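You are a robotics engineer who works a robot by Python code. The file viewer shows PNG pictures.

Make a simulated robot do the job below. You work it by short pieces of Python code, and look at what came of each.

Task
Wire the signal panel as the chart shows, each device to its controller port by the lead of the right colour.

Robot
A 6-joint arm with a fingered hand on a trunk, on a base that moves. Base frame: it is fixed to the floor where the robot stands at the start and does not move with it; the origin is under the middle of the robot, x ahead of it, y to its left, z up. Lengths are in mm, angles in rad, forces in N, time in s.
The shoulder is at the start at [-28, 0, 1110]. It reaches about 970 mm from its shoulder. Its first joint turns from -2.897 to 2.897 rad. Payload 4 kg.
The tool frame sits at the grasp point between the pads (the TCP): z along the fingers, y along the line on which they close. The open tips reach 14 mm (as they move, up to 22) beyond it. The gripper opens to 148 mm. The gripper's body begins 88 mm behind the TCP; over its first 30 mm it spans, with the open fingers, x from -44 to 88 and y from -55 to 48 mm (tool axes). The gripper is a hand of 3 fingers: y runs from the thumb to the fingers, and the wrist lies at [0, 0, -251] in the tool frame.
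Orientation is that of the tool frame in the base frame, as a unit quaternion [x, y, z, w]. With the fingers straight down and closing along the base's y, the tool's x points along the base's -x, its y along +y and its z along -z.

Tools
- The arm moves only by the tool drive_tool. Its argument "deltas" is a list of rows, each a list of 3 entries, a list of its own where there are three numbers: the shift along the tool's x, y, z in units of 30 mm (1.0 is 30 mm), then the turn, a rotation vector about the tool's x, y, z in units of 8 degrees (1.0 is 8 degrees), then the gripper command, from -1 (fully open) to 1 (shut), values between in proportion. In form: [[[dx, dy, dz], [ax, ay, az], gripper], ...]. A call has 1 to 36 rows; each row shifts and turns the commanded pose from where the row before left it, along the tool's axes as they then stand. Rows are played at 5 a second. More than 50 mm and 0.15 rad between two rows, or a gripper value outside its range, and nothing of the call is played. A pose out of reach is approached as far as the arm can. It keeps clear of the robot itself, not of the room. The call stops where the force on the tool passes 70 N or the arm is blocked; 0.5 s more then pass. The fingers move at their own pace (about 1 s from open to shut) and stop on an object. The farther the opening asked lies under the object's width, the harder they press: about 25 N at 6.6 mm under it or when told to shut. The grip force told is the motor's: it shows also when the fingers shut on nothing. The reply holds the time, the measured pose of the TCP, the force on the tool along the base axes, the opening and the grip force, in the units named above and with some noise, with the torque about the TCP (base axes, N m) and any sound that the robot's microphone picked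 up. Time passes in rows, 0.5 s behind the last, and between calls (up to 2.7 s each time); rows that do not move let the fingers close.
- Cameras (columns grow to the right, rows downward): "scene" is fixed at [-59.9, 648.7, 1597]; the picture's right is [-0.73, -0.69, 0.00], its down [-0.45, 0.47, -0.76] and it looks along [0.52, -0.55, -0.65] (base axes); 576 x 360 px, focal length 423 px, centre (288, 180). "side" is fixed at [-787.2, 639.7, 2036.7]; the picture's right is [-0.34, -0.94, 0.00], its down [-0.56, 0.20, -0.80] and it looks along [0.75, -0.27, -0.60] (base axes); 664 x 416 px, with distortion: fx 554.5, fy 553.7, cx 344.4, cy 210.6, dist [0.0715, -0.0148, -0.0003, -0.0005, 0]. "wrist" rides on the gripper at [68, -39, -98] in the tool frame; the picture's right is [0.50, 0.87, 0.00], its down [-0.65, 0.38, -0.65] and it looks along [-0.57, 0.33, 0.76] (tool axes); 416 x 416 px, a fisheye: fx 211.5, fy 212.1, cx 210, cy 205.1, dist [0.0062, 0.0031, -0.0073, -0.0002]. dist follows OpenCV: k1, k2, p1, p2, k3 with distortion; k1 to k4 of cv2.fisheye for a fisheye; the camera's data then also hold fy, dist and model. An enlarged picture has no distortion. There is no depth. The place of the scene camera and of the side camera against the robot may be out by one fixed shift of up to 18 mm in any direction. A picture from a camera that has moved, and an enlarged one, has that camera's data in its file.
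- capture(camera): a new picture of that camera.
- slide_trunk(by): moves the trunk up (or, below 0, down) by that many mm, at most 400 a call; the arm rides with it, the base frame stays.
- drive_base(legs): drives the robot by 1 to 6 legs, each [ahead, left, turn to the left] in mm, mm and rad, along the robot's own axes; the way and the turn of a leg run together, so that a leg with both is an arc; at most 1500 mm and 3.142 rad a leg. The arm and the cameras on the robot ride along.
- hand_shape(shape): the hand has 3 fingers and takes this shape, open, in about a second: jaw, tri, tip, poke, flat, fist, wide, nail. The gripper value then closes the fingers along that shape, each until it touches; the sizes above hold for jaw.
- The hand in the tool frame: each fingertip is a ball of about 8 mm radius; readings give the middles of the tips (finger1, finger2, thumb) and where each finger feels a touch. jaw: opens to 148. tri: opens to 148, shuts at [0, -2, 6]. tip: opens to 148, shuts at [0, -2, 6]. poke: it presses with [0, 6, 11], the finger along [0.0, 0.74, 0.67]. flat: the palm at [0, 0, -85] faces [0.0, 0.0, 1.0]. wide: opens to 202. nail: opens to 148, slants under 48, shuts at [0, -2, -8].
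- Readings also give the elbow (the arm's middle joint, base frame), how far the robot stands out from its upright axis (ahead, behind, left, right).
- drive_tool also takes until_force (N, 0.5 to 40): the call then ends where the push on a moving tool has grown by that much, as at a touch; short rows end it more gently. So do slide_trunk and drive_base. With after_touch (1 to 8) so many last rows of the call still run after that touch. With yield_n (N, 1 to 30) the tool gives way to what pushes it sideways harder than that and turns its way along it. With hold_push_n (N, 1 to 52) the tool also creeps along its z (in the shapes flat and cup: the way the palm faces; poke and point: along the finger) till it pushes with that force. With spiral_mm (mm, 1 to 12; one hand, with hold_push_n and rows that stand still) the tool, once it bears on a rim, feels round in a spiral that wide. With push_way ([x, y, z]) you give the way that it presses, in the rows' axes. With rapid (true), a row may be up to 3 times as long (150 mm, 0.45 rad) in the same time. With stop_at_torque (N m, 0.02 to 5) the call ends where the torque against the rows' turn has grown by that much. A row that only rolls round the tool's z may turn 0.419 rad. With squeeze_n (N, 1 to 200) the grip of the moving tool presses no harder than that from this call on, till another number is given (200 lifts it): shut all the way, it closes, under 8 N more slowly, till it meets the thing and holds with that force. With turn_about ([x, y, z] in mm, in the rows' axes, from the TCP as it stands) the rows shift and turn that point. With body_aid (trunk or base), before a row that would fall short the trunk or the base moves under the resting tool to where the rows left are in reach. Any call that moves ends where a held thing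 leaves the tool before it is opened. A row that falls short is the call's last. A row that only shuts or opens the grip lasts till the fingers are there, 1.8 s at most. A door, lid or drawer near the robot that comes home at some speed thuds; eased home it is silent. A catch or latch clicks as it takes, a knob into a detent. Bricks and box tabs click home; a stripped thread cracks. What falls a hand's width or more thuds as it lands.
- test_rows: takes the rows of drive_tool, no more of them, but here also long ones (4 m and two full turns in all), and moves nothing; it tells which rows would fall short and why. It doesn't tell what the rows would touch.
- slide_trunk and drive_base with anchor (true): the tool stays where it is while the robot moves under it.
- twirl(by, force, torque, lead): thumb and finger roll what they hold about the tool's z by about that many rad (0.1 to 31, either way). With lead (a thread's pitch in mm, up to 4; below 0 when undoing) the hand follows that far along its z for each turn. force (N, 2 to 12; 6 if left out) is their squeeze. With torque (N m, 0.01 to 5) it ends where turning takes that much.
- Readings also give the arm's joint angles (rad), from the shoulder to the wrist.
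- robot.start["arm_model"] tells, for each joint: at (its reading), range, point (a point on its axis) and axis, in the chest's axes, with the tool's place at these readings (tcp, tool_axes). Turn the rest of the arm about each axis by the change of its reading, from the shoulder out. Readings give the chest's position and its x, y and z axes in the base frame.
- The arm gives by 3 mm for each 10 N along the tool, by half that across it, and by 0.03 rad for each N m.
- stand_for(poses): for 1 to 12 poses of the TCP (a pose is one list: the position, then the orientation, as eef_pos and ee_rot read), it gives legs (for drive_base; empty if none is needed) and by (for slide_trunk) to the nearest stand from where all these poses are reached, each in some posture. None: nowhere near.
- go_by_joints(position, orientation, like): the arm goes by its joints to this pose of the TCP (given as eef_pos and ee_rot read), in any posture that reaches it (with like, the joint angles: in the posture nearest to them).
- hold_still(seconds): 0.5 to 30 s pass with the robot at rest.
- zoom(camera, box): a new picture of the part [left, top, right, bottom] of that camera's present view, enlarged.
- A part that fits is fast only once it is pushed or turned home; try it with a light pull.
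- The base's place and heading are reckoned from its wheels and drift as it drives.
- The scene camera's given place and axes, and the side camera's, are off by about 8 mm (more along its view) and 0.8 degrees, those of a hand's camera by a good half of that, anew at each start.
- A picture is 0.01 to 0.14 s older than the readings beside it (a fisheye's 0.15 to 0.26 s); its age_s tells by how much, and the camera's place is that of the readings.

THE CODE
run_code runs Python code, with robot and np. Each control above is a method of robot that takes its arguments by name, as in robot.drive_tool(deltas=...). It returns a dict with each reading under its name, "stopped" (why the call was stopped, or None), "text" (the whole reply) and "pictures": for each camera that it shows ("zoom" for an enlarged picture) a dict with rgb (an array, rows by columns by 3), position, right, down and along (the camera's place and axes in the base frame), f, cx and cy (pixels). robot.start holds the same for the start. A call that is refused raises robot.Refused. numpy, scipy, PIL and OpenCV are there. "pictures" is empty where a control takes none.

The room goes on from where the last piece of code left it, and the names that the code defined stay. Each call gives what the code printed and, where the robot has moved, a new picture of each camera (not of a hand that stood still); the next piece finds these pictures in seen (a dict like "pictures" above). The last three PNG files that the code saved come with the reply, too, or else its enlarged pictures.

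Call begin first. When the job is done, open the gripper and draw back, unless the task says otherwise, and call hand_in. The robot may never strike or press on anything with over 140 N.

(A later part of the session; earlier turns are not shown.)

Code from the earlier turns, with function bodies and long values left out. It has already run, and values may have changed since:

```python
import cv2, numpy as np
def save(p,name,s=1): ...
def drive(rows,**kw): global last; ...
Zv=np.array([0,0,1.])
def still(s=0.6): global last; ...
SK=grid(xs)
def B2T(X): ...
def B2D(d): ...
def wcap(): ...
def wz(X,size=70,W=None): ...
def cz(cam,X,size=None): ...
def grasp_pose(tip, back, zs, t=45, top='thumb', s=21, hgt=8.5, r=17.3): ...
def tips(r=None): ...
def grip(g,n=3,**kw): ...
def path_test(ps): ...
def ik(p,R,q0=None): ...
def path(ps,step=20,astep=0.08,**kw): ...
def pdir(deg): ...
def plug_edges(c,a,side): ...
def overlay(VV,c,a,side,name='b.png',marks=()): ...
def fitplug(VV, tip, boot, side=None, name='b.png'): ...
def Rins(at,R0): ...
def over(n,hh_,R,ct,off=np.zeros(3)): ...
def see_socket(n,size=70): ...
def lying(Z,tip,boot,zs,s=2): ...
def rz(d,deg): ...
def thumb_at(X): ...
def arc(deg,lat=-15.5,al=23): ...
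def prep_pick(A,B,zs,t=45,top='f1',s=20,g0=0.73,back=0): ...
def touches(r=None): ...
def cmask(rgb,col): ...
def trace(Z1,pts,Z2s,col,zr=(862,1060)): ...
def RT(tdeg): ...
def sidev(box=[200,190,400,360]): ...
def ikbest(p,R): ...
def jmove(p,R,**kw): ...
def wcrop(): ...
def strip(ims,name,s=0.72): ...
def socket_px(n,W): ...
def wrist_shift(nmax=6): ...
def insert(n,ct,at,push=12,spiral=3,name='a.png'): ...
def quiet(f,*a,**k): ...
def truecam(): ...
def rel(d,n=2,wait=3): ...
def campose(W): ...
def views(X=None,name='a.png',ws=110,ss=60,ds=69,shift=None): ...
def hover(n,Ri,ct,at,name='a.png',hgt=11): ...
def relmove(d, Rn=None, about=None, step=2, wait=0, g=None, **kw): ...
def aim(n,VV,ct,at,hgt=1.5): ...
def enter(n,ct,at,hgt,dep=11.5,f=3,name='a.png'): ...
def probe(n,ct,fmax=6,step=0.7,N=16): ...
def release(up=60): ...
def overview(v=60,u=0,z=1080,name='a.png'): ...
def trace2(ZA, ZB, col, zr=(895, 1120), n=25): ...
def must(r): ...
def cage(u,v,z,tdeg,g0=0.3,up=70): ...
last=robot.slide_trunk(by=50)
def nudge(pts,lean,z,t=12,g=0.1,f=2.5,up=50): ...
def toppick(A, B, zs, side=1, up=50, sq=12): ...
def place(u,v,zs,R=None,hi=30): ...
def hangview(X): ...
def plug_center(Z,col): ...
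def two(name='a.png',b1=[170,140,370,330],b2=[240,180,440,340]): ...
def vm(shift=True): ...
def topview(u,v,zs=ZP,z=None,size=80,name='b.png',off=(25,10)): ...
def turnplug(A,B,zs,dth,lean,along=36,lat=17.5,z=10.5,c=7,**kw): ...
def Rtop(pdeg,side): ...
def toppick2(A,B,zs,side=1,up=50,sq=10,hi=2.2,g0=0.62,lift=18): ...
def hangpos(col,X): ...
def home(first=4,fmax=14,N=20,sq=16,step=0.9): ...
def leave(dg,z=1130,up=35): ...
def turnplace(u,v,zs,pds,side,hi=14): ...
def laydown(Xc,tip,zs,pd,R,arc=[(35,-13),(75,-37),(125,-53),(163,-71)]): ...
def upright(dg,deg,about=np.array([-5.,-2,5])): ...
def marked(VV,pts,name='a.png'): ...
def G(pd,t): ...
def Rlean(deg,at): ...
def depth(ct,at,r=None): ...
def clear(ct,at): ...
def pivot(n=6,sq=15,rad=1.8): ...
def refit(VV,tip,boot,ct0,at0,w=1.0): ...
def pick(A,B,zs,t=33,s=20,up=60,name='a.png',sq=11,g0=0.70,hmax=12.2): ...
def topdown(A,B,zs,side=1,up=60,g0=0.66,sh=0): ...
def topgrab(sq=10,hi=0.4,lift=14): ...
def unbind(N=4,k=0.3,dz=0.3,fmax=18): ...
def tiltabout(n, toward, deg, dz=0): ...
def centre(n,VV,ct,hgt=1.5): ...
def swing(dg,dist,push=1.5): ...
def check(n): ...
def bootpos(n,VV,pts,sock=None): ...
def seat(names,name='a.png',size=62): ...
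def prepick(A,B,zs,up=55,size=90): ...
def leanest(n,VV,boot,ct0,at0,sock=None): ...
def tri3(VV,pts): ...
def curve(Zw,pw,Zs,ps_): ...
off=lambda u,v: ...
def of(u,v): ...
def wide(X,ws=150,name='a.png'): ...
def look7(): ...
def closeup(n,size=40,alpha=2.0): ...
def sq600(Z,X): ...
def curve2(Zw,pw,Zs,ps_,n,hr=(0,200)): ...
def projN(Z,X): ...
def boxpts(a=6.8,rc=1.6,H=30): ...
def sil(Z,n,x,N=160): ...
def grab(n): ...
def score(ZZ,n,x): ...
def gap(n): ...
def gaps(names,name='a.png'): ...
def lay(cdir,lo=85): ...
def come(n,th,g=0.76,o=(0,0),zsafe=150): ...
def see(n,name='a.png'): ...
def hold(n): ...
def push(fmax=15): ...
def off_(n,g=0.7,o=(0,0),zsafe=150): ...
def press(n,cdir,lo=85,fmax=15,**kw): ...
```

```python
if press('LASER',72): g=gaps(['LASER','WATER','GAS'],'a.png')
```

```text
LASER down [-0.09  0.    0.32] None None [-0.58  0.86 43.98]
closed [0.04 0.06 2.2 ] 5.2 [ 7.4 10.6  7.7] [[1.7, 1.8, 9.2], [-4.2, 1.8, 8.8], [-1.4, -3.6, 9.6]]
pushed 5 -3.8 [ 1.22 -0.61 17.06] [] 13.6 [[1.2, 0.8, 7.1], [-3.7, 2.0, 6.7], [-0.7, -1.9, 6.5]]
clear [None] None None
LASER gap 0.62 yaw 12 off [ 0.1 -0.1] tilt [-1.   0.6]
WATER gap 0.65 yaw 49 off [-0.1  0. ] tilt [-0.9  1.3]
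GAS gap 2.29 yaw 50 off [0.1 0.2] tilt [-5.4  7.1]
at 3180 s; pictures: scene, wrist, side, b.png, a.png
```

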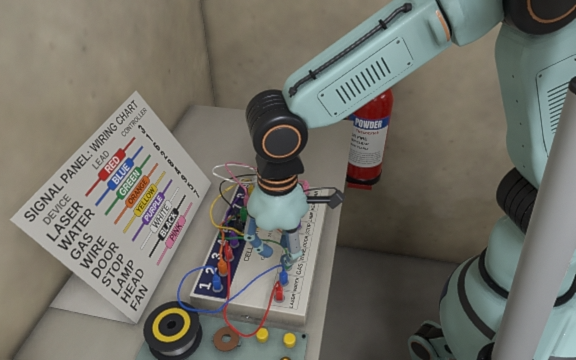

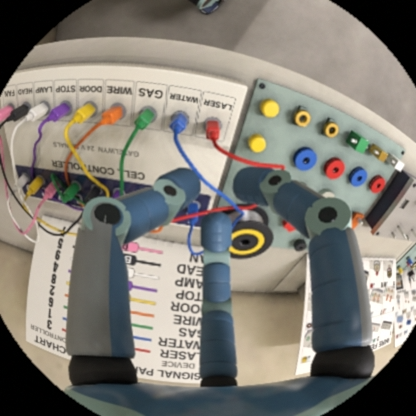

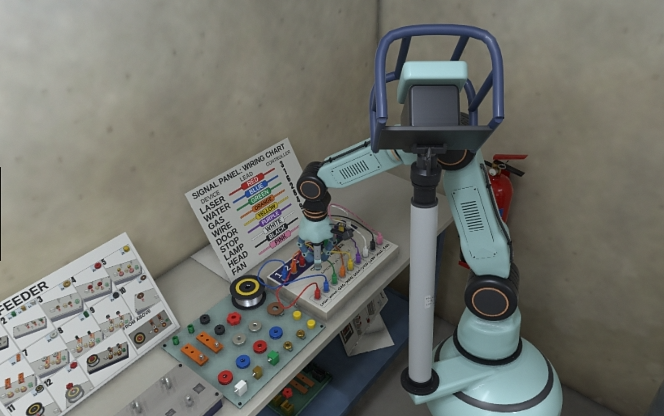

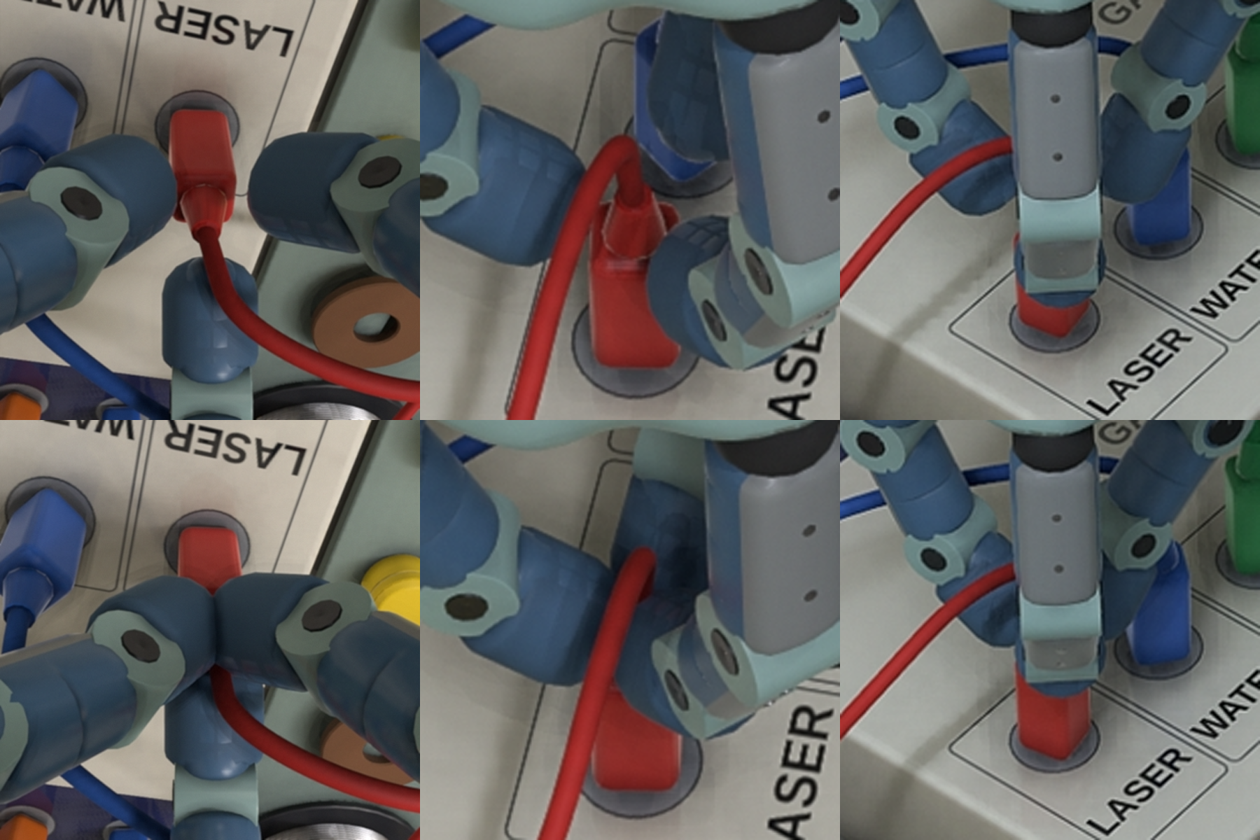

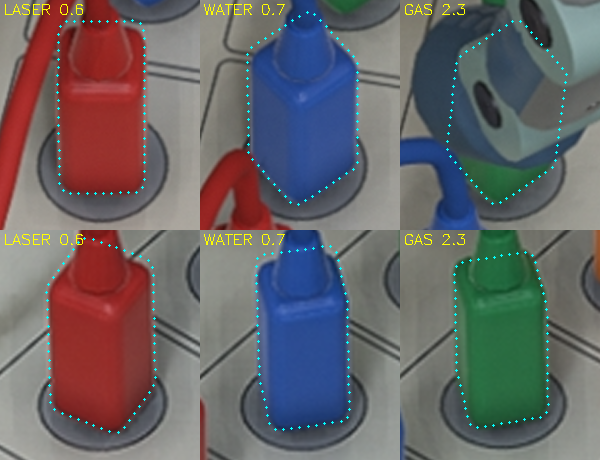

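```python
must(path([(SK['2']+of(-10,0)+Zv*170,G(120,0))],step=12,astep=0.1)); drive([[[0,0,0],[0,0,0],-0.5]]*5)
X=SK['2']+Zv*40
W=wcap(); V4=[sq600(Z,X) for Z in (wz(X,170,W),cz('scene',X,120),cz('side',X,110))]
marked(V4,[SK[n]+Zv*z for n in '123' for z in (40,70)])
```

```text
at 3185 s; pictures: scene, wrist, side, a.png
```

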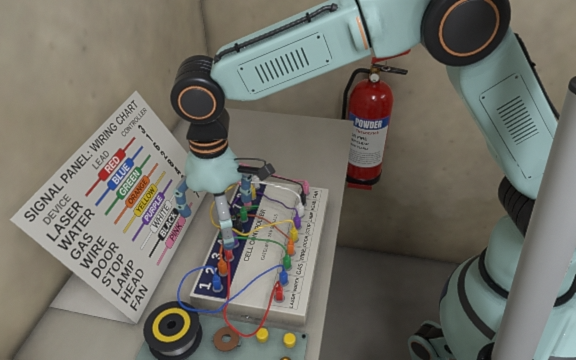

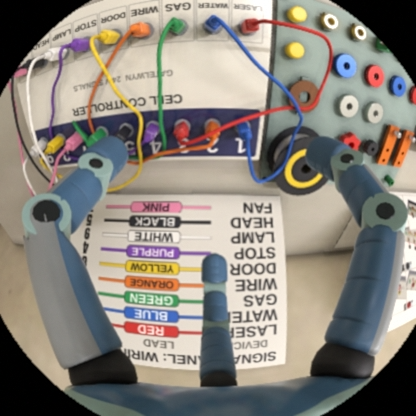

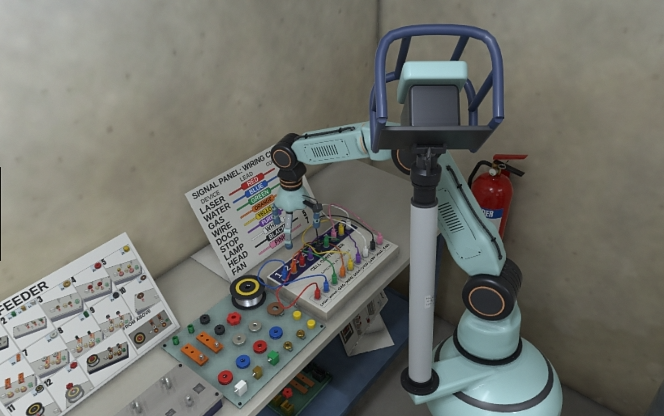

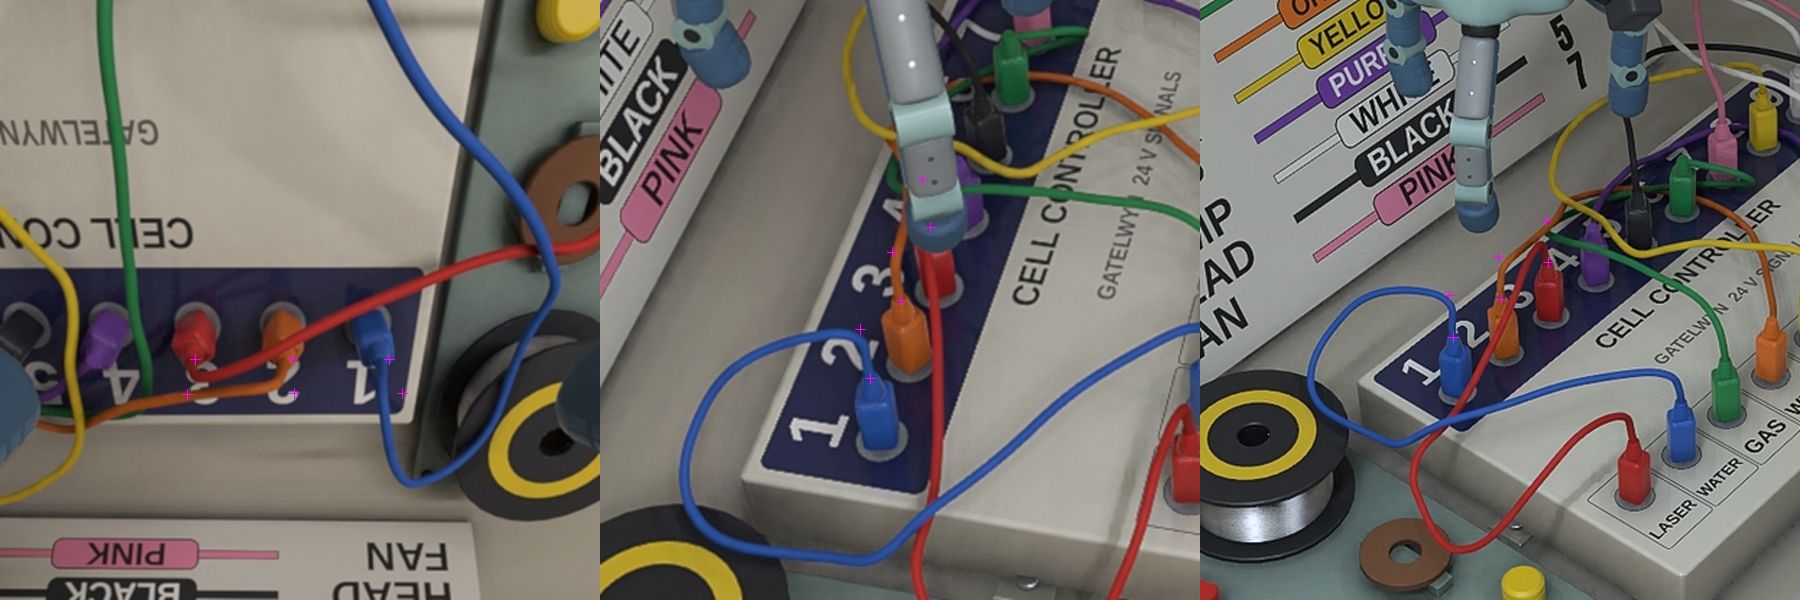

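```python
print('red rel 2'); _=curve2(V4[0],[(215,378),(260,360),(300,338),(350,312),(400,288),(460,265)],V4[2],[(345,248),(335,250),(322,275),(302,325),(280,375),(250,420),(222,450),(213,480),(225,520)],'2',(10,110))
print('orange rel 3'); _=curve2(V4[0],[(280,385),(240,390),(190,396),(140,404),(90,422)],V4[2],[(302,290),(302,270),(310,255),(330,240),(350,218),(368,195),(400,186)],'3',(10,110))
print('blue rel 1'); _=curve2(V4[0],[(382,380),(387,430),(400,478),(440,480),(490,435)],V4[2],[(255,340),(252,310),(235,295),(200,290),(165,300),(130,335),(110,385),(125,412),(185,442)],'1',(10,110))
print('green rel 3'); _=curve2(V4[0],[(120,200),(130,290),(143,370),(147,400)],V4[2],[(520,330),(500,305),(450,285),(400,260),(360,243),(350,235)],'3',(10,110))
```

```text
red rel 2
(215, 378) [  6. -31.  44.] 0.1
(260, 360) [ -4. -12.  51.] 0.6
(300, 338) [ 2.  4. 13.] 0.0
(350, 312) [-40.  13. 105.] 0.2
(400, 288) [-47.  24. 109.] 1.2
(460, 265) [-51.  39. 106.] 0.3
orange rel 3
(280, 385) [ 1. 33. 60.] 1.1
(240, 390) [ 2. 19. 62.] 0.2
(190, 396) [ 6. -1. 59.] 0.1
(140, 404) [  7. -19.  63.] 0.1
(90, 422) [ 25. -45.  45.] 0.3
blue rel 1
(382, 380) [ 3. -4. 52.] 0.2
(387, 430) [21. -1. 59.] 0.7
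(400, 478) [76. 20. 10.] 0.0
(440, 480) [44. 24. 60.] 5.1
(490, 435) [ 6. 27. 89.] 0.2
green rel 3
(120, 200) [-54. -20.  40.] 0.1
(130, 290) [-25. -22.  36.] 0.2
(143, 370) [  8. -23.  31.] 0.6
(147, 400) [ 21. -23.  33.] 1.8
at 3185 s; pictures: none, as the robot has not moved
```

```python
if press('1',12): g=gaps(['1','2','3'],'a.png')
```

```text
1 down [-0.24 -0.56  0.34] None None [ 0.56  2.09 43.55]
closed [ 0.14 -0.35  0.43] 3.6 [7.2 9.4 9.8] [[1.1, -0.6, 8.0], [-4.0, 0.8, 8.1], [-0.8, -4.3, 8.4]]
pushed 5 -0.2 [ 0.15 -0.37 15.06] [] 13.1 [[0.6, 1.5, 7.4], [-2.4, 0.7, 6.9], [-0.5, -3.6, 7.9]]
clear [None] None None
1 gap 0.47 yaw 17 off [-0.  -0.1] tilt [0.  0.3]
2 gap 1.72 yaw 59 off [0.1 0. ] tilt [-0.1 -0.1]
3 gap 1.37 yaw 31 off [ 0.1 -0. ] tilt [-1.   1.7]
at 3215 s; pictures: scene, wrist, side, b.png, a.png
```

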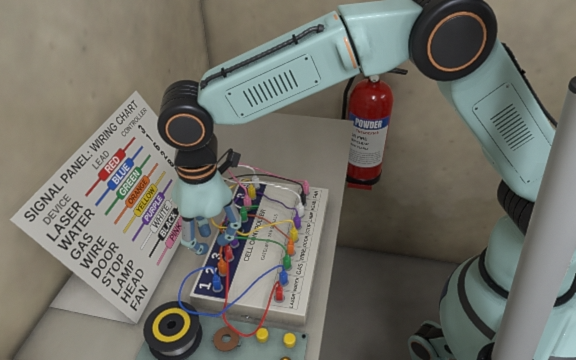

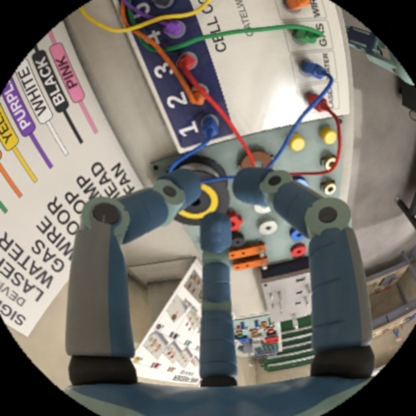

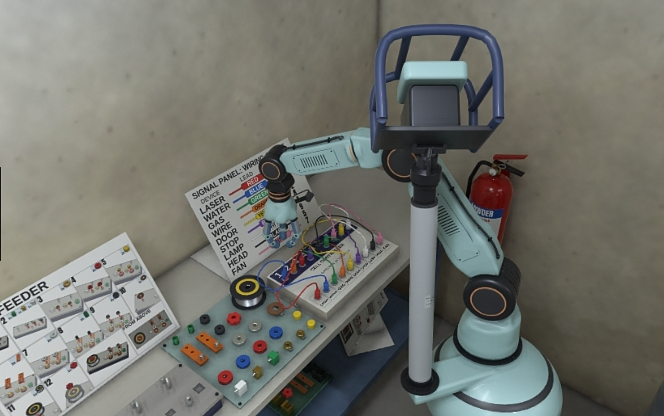

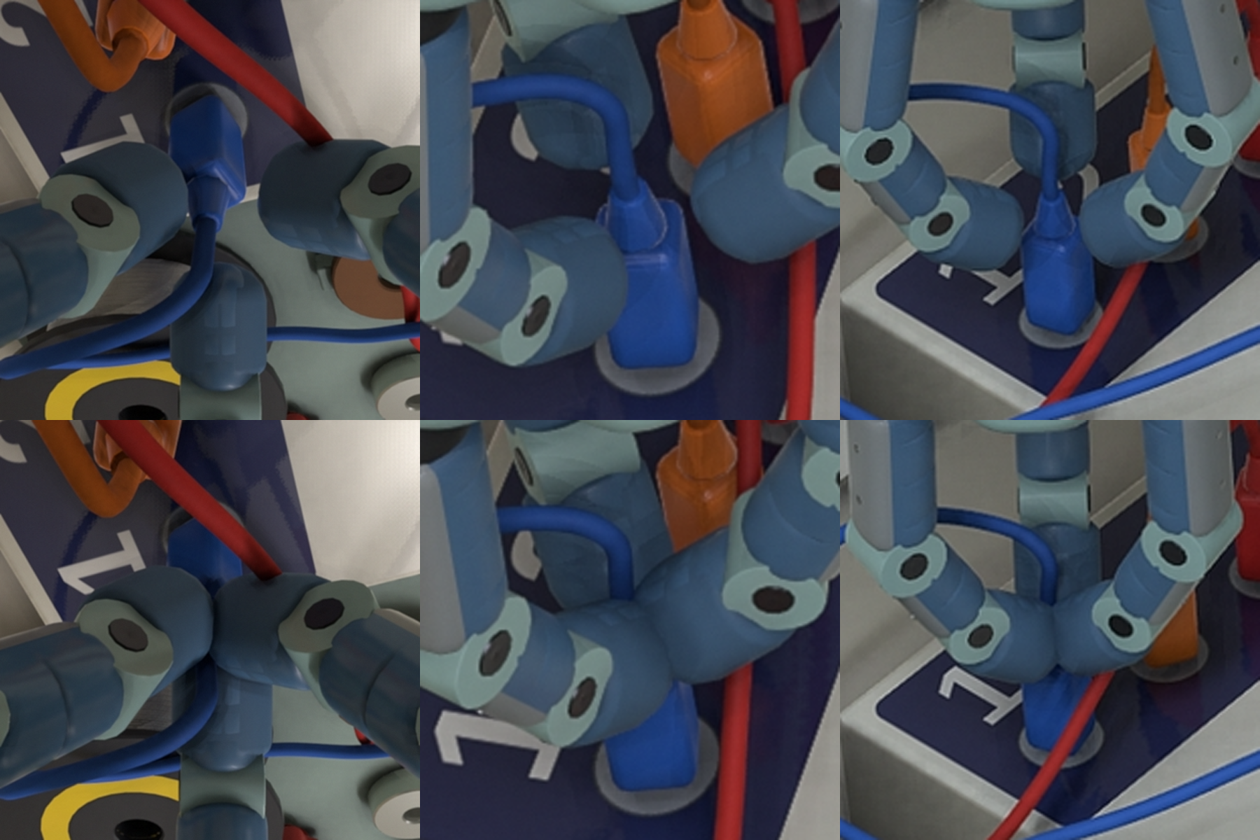

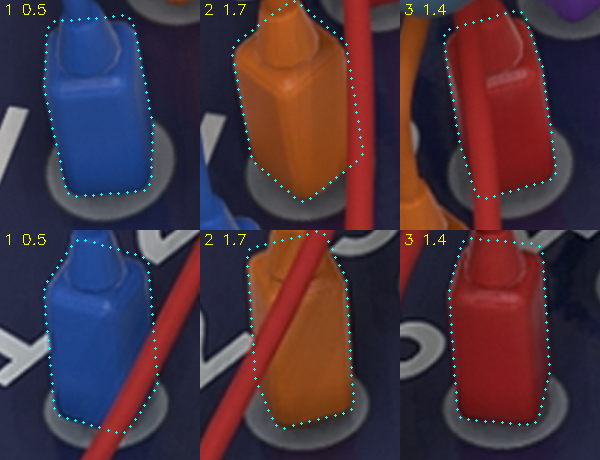

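```python
def come2(n,th,g,o,zs=(62,53),zsafe=150):
    Rv=G(th,0); drive([[[0,0,0],[0,0,0],g]]*4)
    must(path([(SK[n]+of(*o)+Zv*zsafe,Rv)],step=12,astep=0.1)); must(path([(SK[n]+of(*o)+Zv*95,Rv)],step=10))
    r=path([(SK[n]+of(*o)+Zv*z,Rv) for z in zs],step=3,until_force=2.0)
    r=still(0.6); print(n,'down',B2D(np.array(r['mean force'])),r.get('heard'),r.get('touch'),(tips()-B2T(SK[n])).round(0))
    return Rv
Rv=come2('2',200,0.62,(-1,-1)); VV=see('2')
```

```text
STOPPED: stopped in row 12: the force on the tool changed by as much as was asked; the commanded pose now lies on the row's line, as far along as the tool got
2 down [ 0.5  -0.42  0.8 ] None None [[-21.  -9.  60.]
 [  3.  20.  61.]
 [ 17. -16.  60.]]
at 3222 s; pictures: scene, wrist, side, a.png
```

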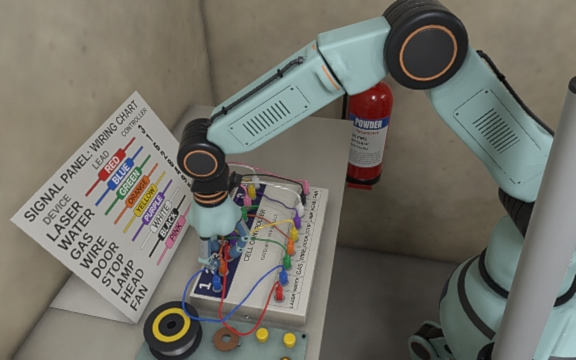

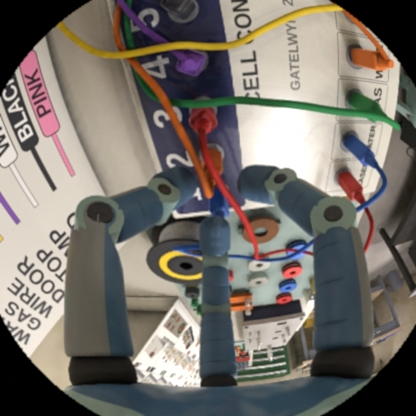

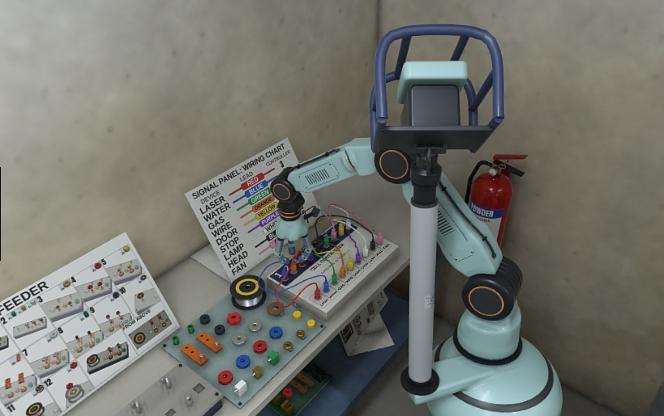

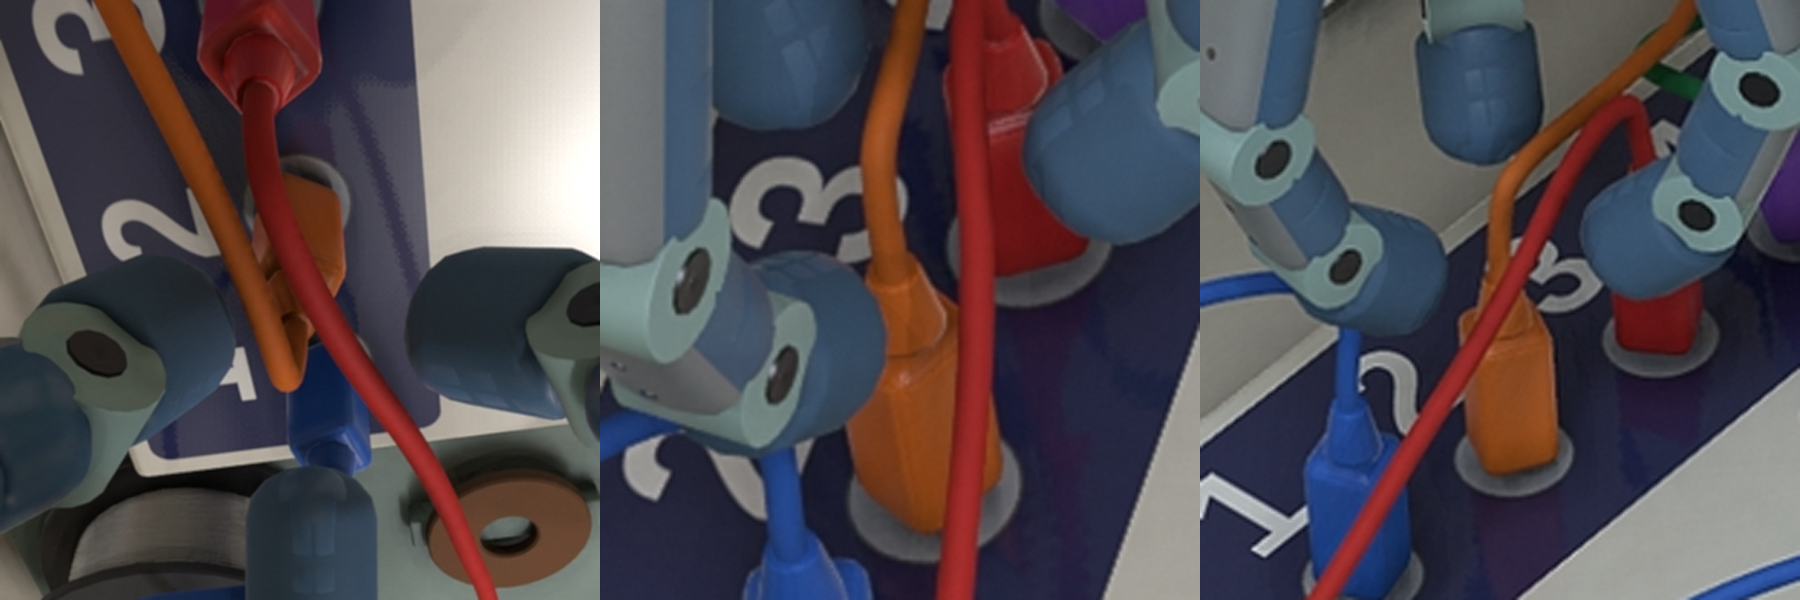

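```python
Rv=G(186,0)
r=path([(SK['2']+of(-1,-1)+Zv*69,G(200,0)),(SK['2']+of(0,-2)+Zv*67,Rv),(SK['2']+of(0,-2)+Zv*58,Rv)],step=2.5,astep=0.05,until_force=2.2)
r=drive([[[0,0,0],[0,0,0],0.74]]*5); print(B2D(np.array(r['mean force'])),r.get('touch'))
r=path([(SK['2']+of(0,-1)+Zv*49,Rv)],step=2,until_force=2.2)
r=still(0.6); print(B2D(np.array(r['mean force'])),r.get('heard'),r.get('touch'),(tips()-B2T(SK['2'])).round(0)); VV=see('2')
```

```text
[ 0.93 -0.26  1.47] None
[ 1.52 -0.89  1.84] None None [[-17.  -3.  45.]
 [  7.  16.  44.]
 [ 10. -14.  45.]]
at 3229 s; pictures: scene, wrist, side, a.png
```

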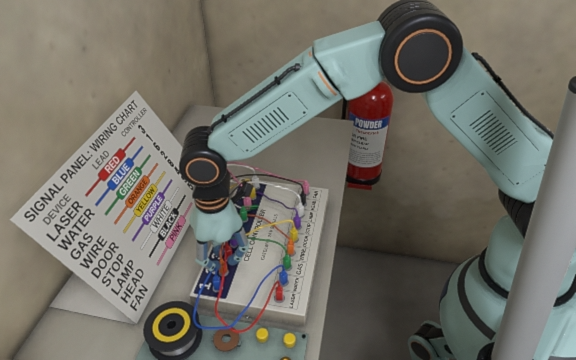

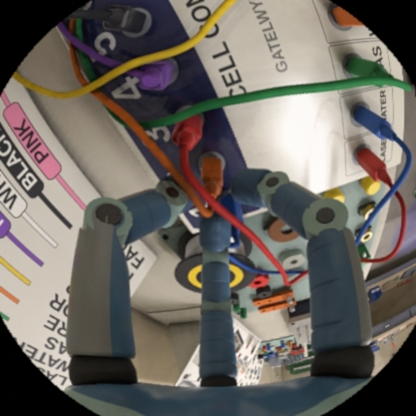

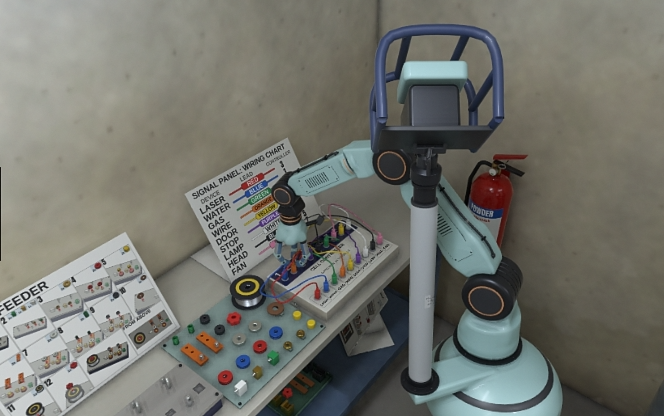

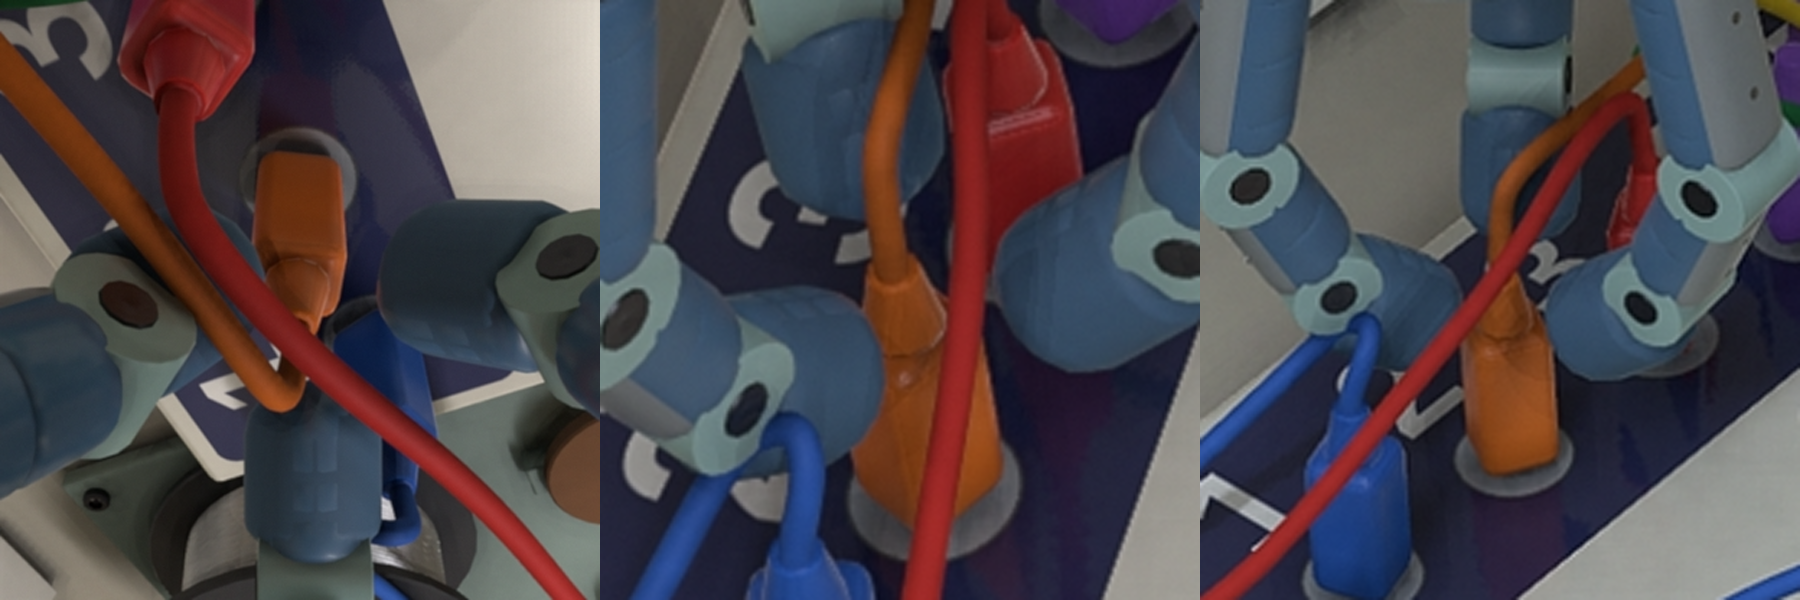

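```python
ok=hold('2'); print(ok)
if ok:
    push(15.5); see('2','b.png')
    F=last['mean force'][2]; relmove(Zv*min(F*0.3,5),step=1.6,wait=1,squeeze_n=6)
    drive([[[0,0,0],[0,0,0],0.76]]*5)
    r=path([(SK['2']+of(0,-1)+Zv*60,Rv)],step=2,until_force=2.5); drive([[[0,0,0],[0,0,0],0.62]]*4)
    r=must(path([(SK['2']+of(0,-2)+Zv*68,G(194,0)),(SK['2']+of(0,-2)+Zv*105,G(194,0)),(SK['2']+of(0,-2)+Zv*170,G(194,0))],step=4,until_force=2.5)); print(r.get('heard'),r.get('touch'))
    g=gaps(['1','2','3','4'],'a.png')
else: see('2')
```

```text
closed [ 1.16 -0.4   1.77] 5.3 [ 7.1 10.6 10.3] [[1.0, 1.2, 7.4], [-4.0, 1.1, 8.1], [-0.9, -4.1, 8.6]]
True
pushed 5 -1.9 [ 0.15 -0.86 16.05] [] 12.6 [[0.7, 1.4, 7.4], [-3.7, 1.3, 6.4], [-1.2, -4.3, 6.9]]
None None
1 gap 0.71 yaw 16 off [-0.2 -0.1] tilt [-1.5  1.6]
2 gap 0.82 yaw 59 off [0.1 0. ] tilt [-0.1  0.2]
3 gap 1.54 yaw 31 off [ 0.2 -0. ] tilt [-1.1  1.7]
4 gap 1.23 yaw 58 off [0. 0.] tilt [-0.9  2.3]
at 3250 s; pictures: scene, wrist, side, b.png, a.png
```

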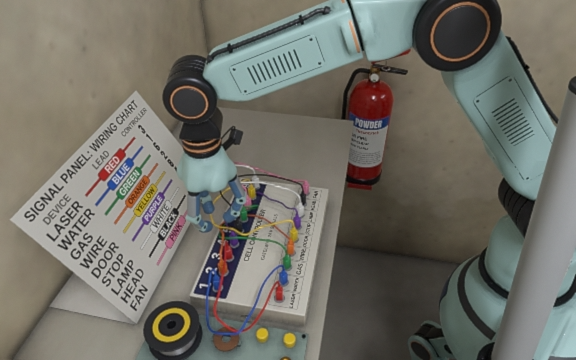

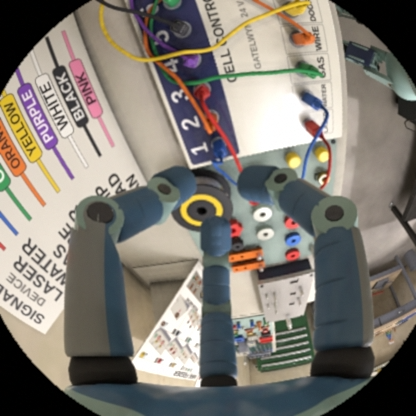

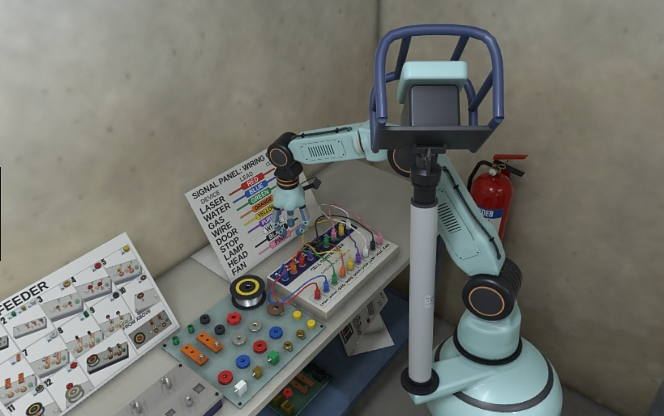

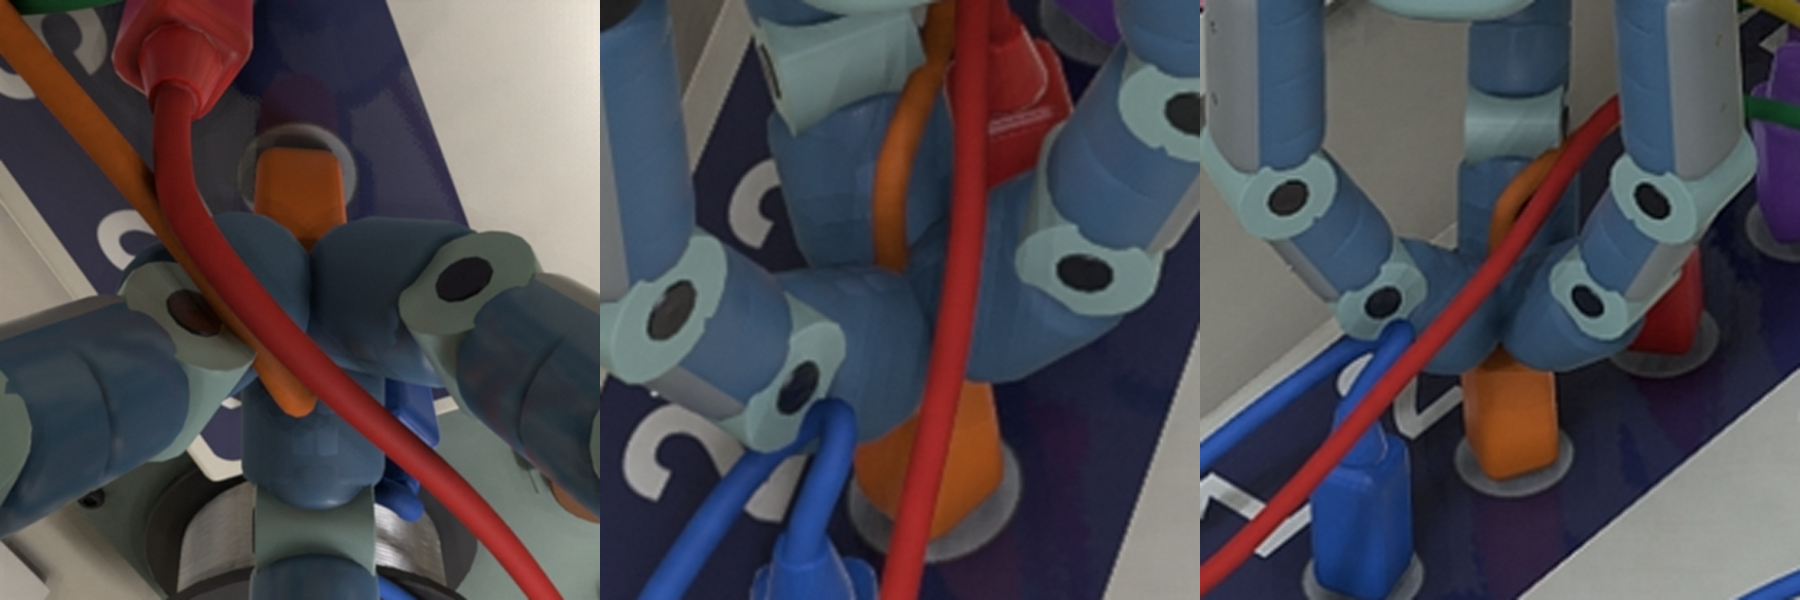

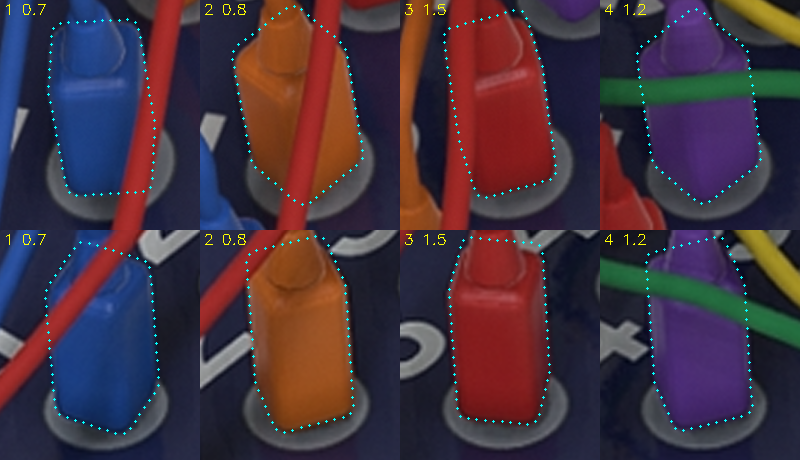

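```python
Rv=come2('3',155,0.64,(1,0),zs=(64,58)); VV=see('3')
```

```text
3 down [-0.16 -0.16  0.01] None None [[-17.  10.  52.]
 [ 19.  14.  53.]
 [  4. -21.  53.]]
at 3258 s; pictures: scene, wrist, side, a.png
```

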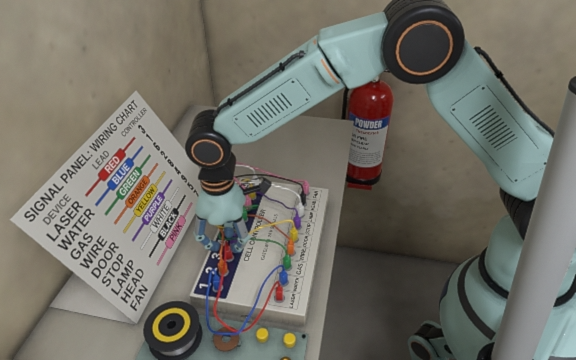

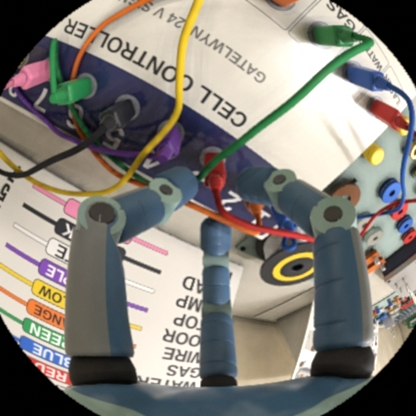

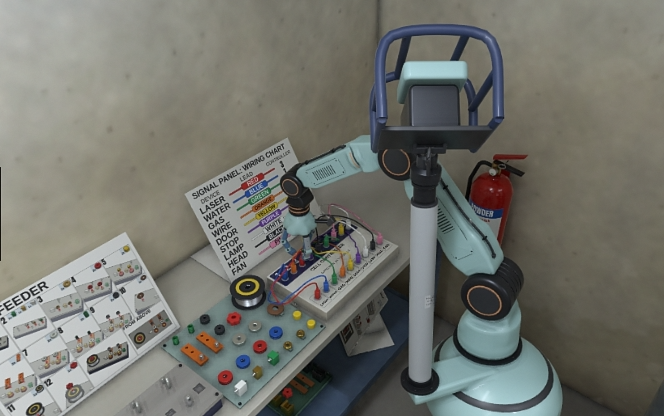

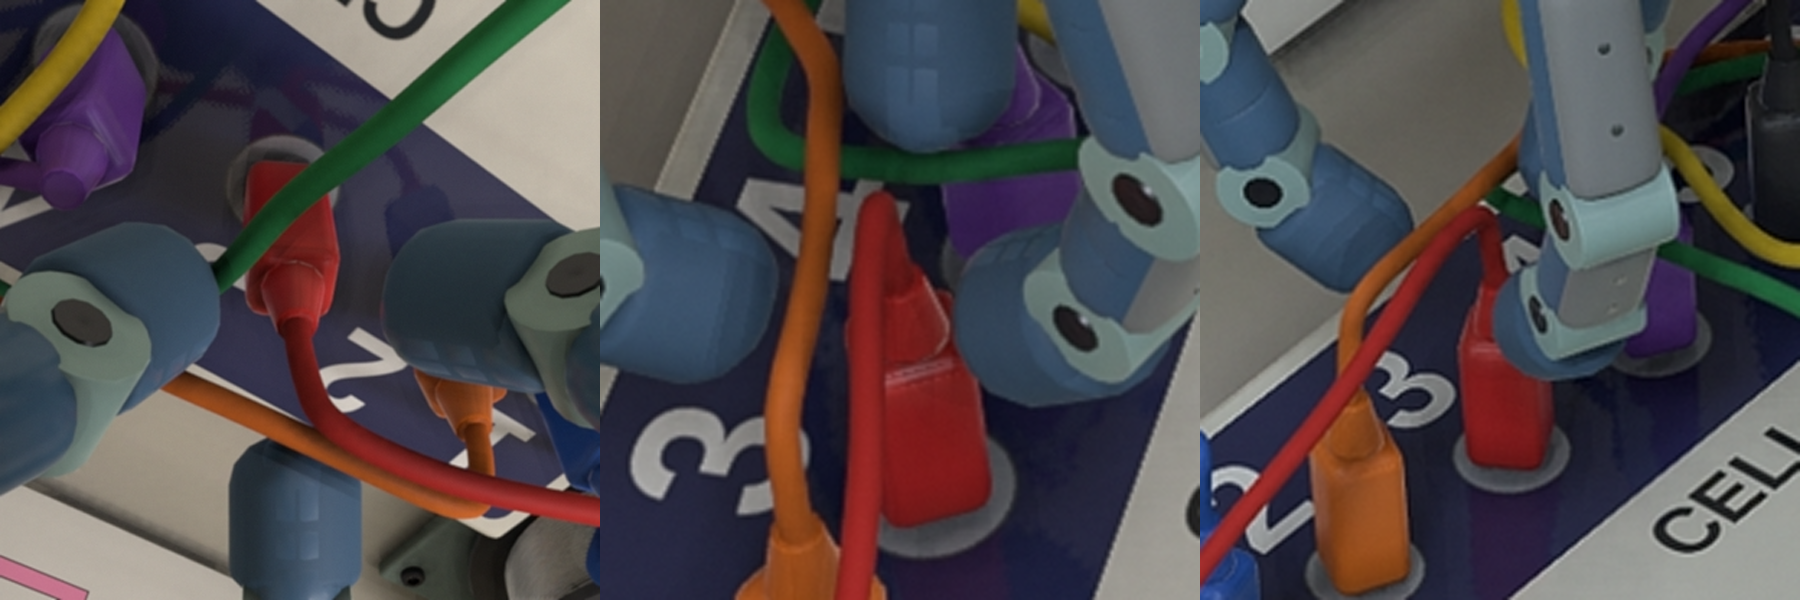

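```python
r=path([(SK['3']+of(0,0)+Zv*59.5,Rv)],step=2); r=drive([[[0,0,0],[0,0,0],0.86]]*5); print(r['fingertips'],B2D(np.array(r['mean force'])),r.get('touch'))
r=path([(SK['3']+of(0,0)+Zv*49.5,Rv)],step=2,until_force=2.2)
r=still(0.6); print(B2D(np.array(r['mean force'])),r.get('heard'),r.get('touch'),(tips()-B2T(SK['3'])).round(0)); VV=see('3')
```

```text
[[9.5, 3.8, 3.7], [-8.6, 6.2, 3.6], [-0.5, -9.4, 4.8]] [0.14 0.09 0.1 ] None
STOPPED: stopped in row 3: the force on the tool changed by as much as was asked; the commanded pose now lies on the row's line, as far along as the tool got
[0.4  0.35 0.69] None None [[ -8.   1.  54.]
 [  8.   6.  54.]
 [  1. -10.  53.]]
at 3263 s; pictures: scene, wrist, side, a.png
```

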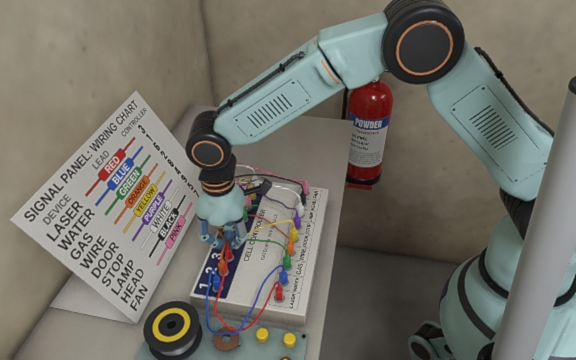

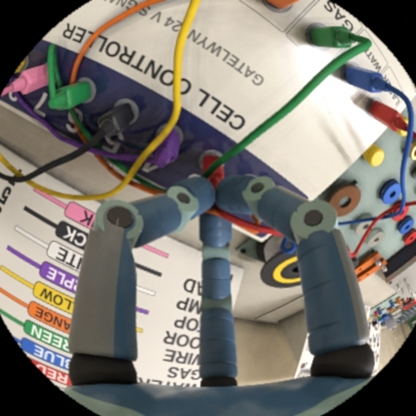

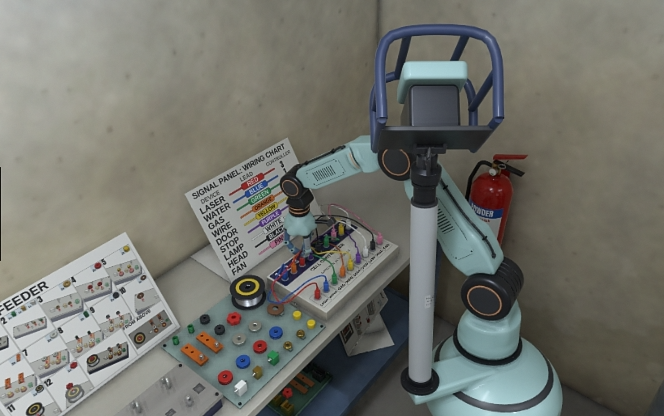

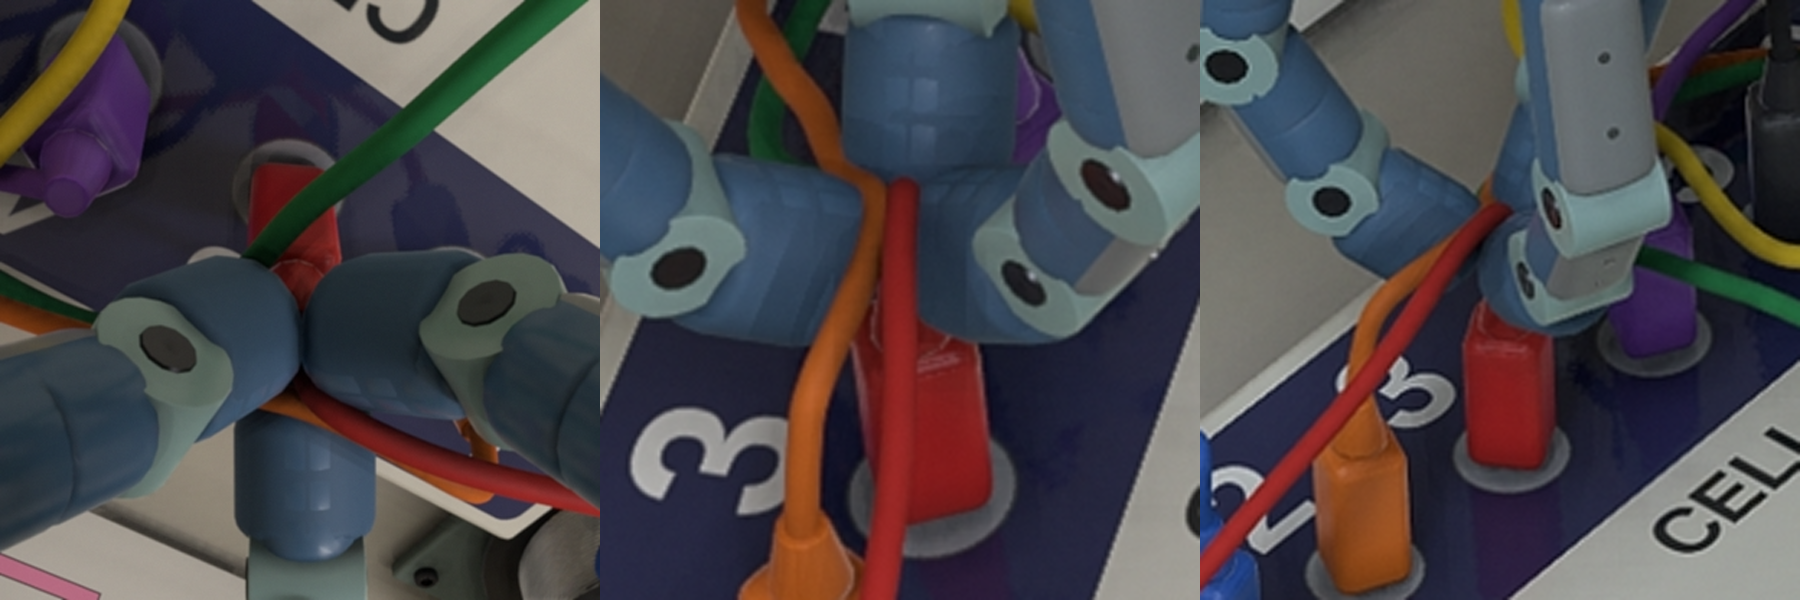

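```python
r=drive([[[0,0,0],[0,0,0],0.77]]*5); print(r['fingertips'],B2D(np.array(r['mean force'])),r.get('touch'))
r=path([(SK['3']+of(0,1.5)+Zv*57,Rv),(SK['3']+of(0,2)+Zv*47,Rv),(SK['3']+of(0,0.5)+Zv*48.5,Rv)],step=2,until_force=2.2)
r=still(0.6); print(B2D(np.array(r['mean force'])),r.get('heard'),r.get('touch'),(tips()-B2T(SK['3'])).round(0)); VV=see('3')
```

```text
[[14.3, 7.5, 6.1], [-13.2, 8.4, 6.1], [0.4, -17.3, 6.0]] [0.32 0.34 0.23] None
[ 0.18 -0.29 -0.31] None None [[-16.   8.  42.]
 [ 11.  11.  42.]
 [  0. -16.  42.]]
at 3267 s; pictures: scene, wrist, side, a.png
```

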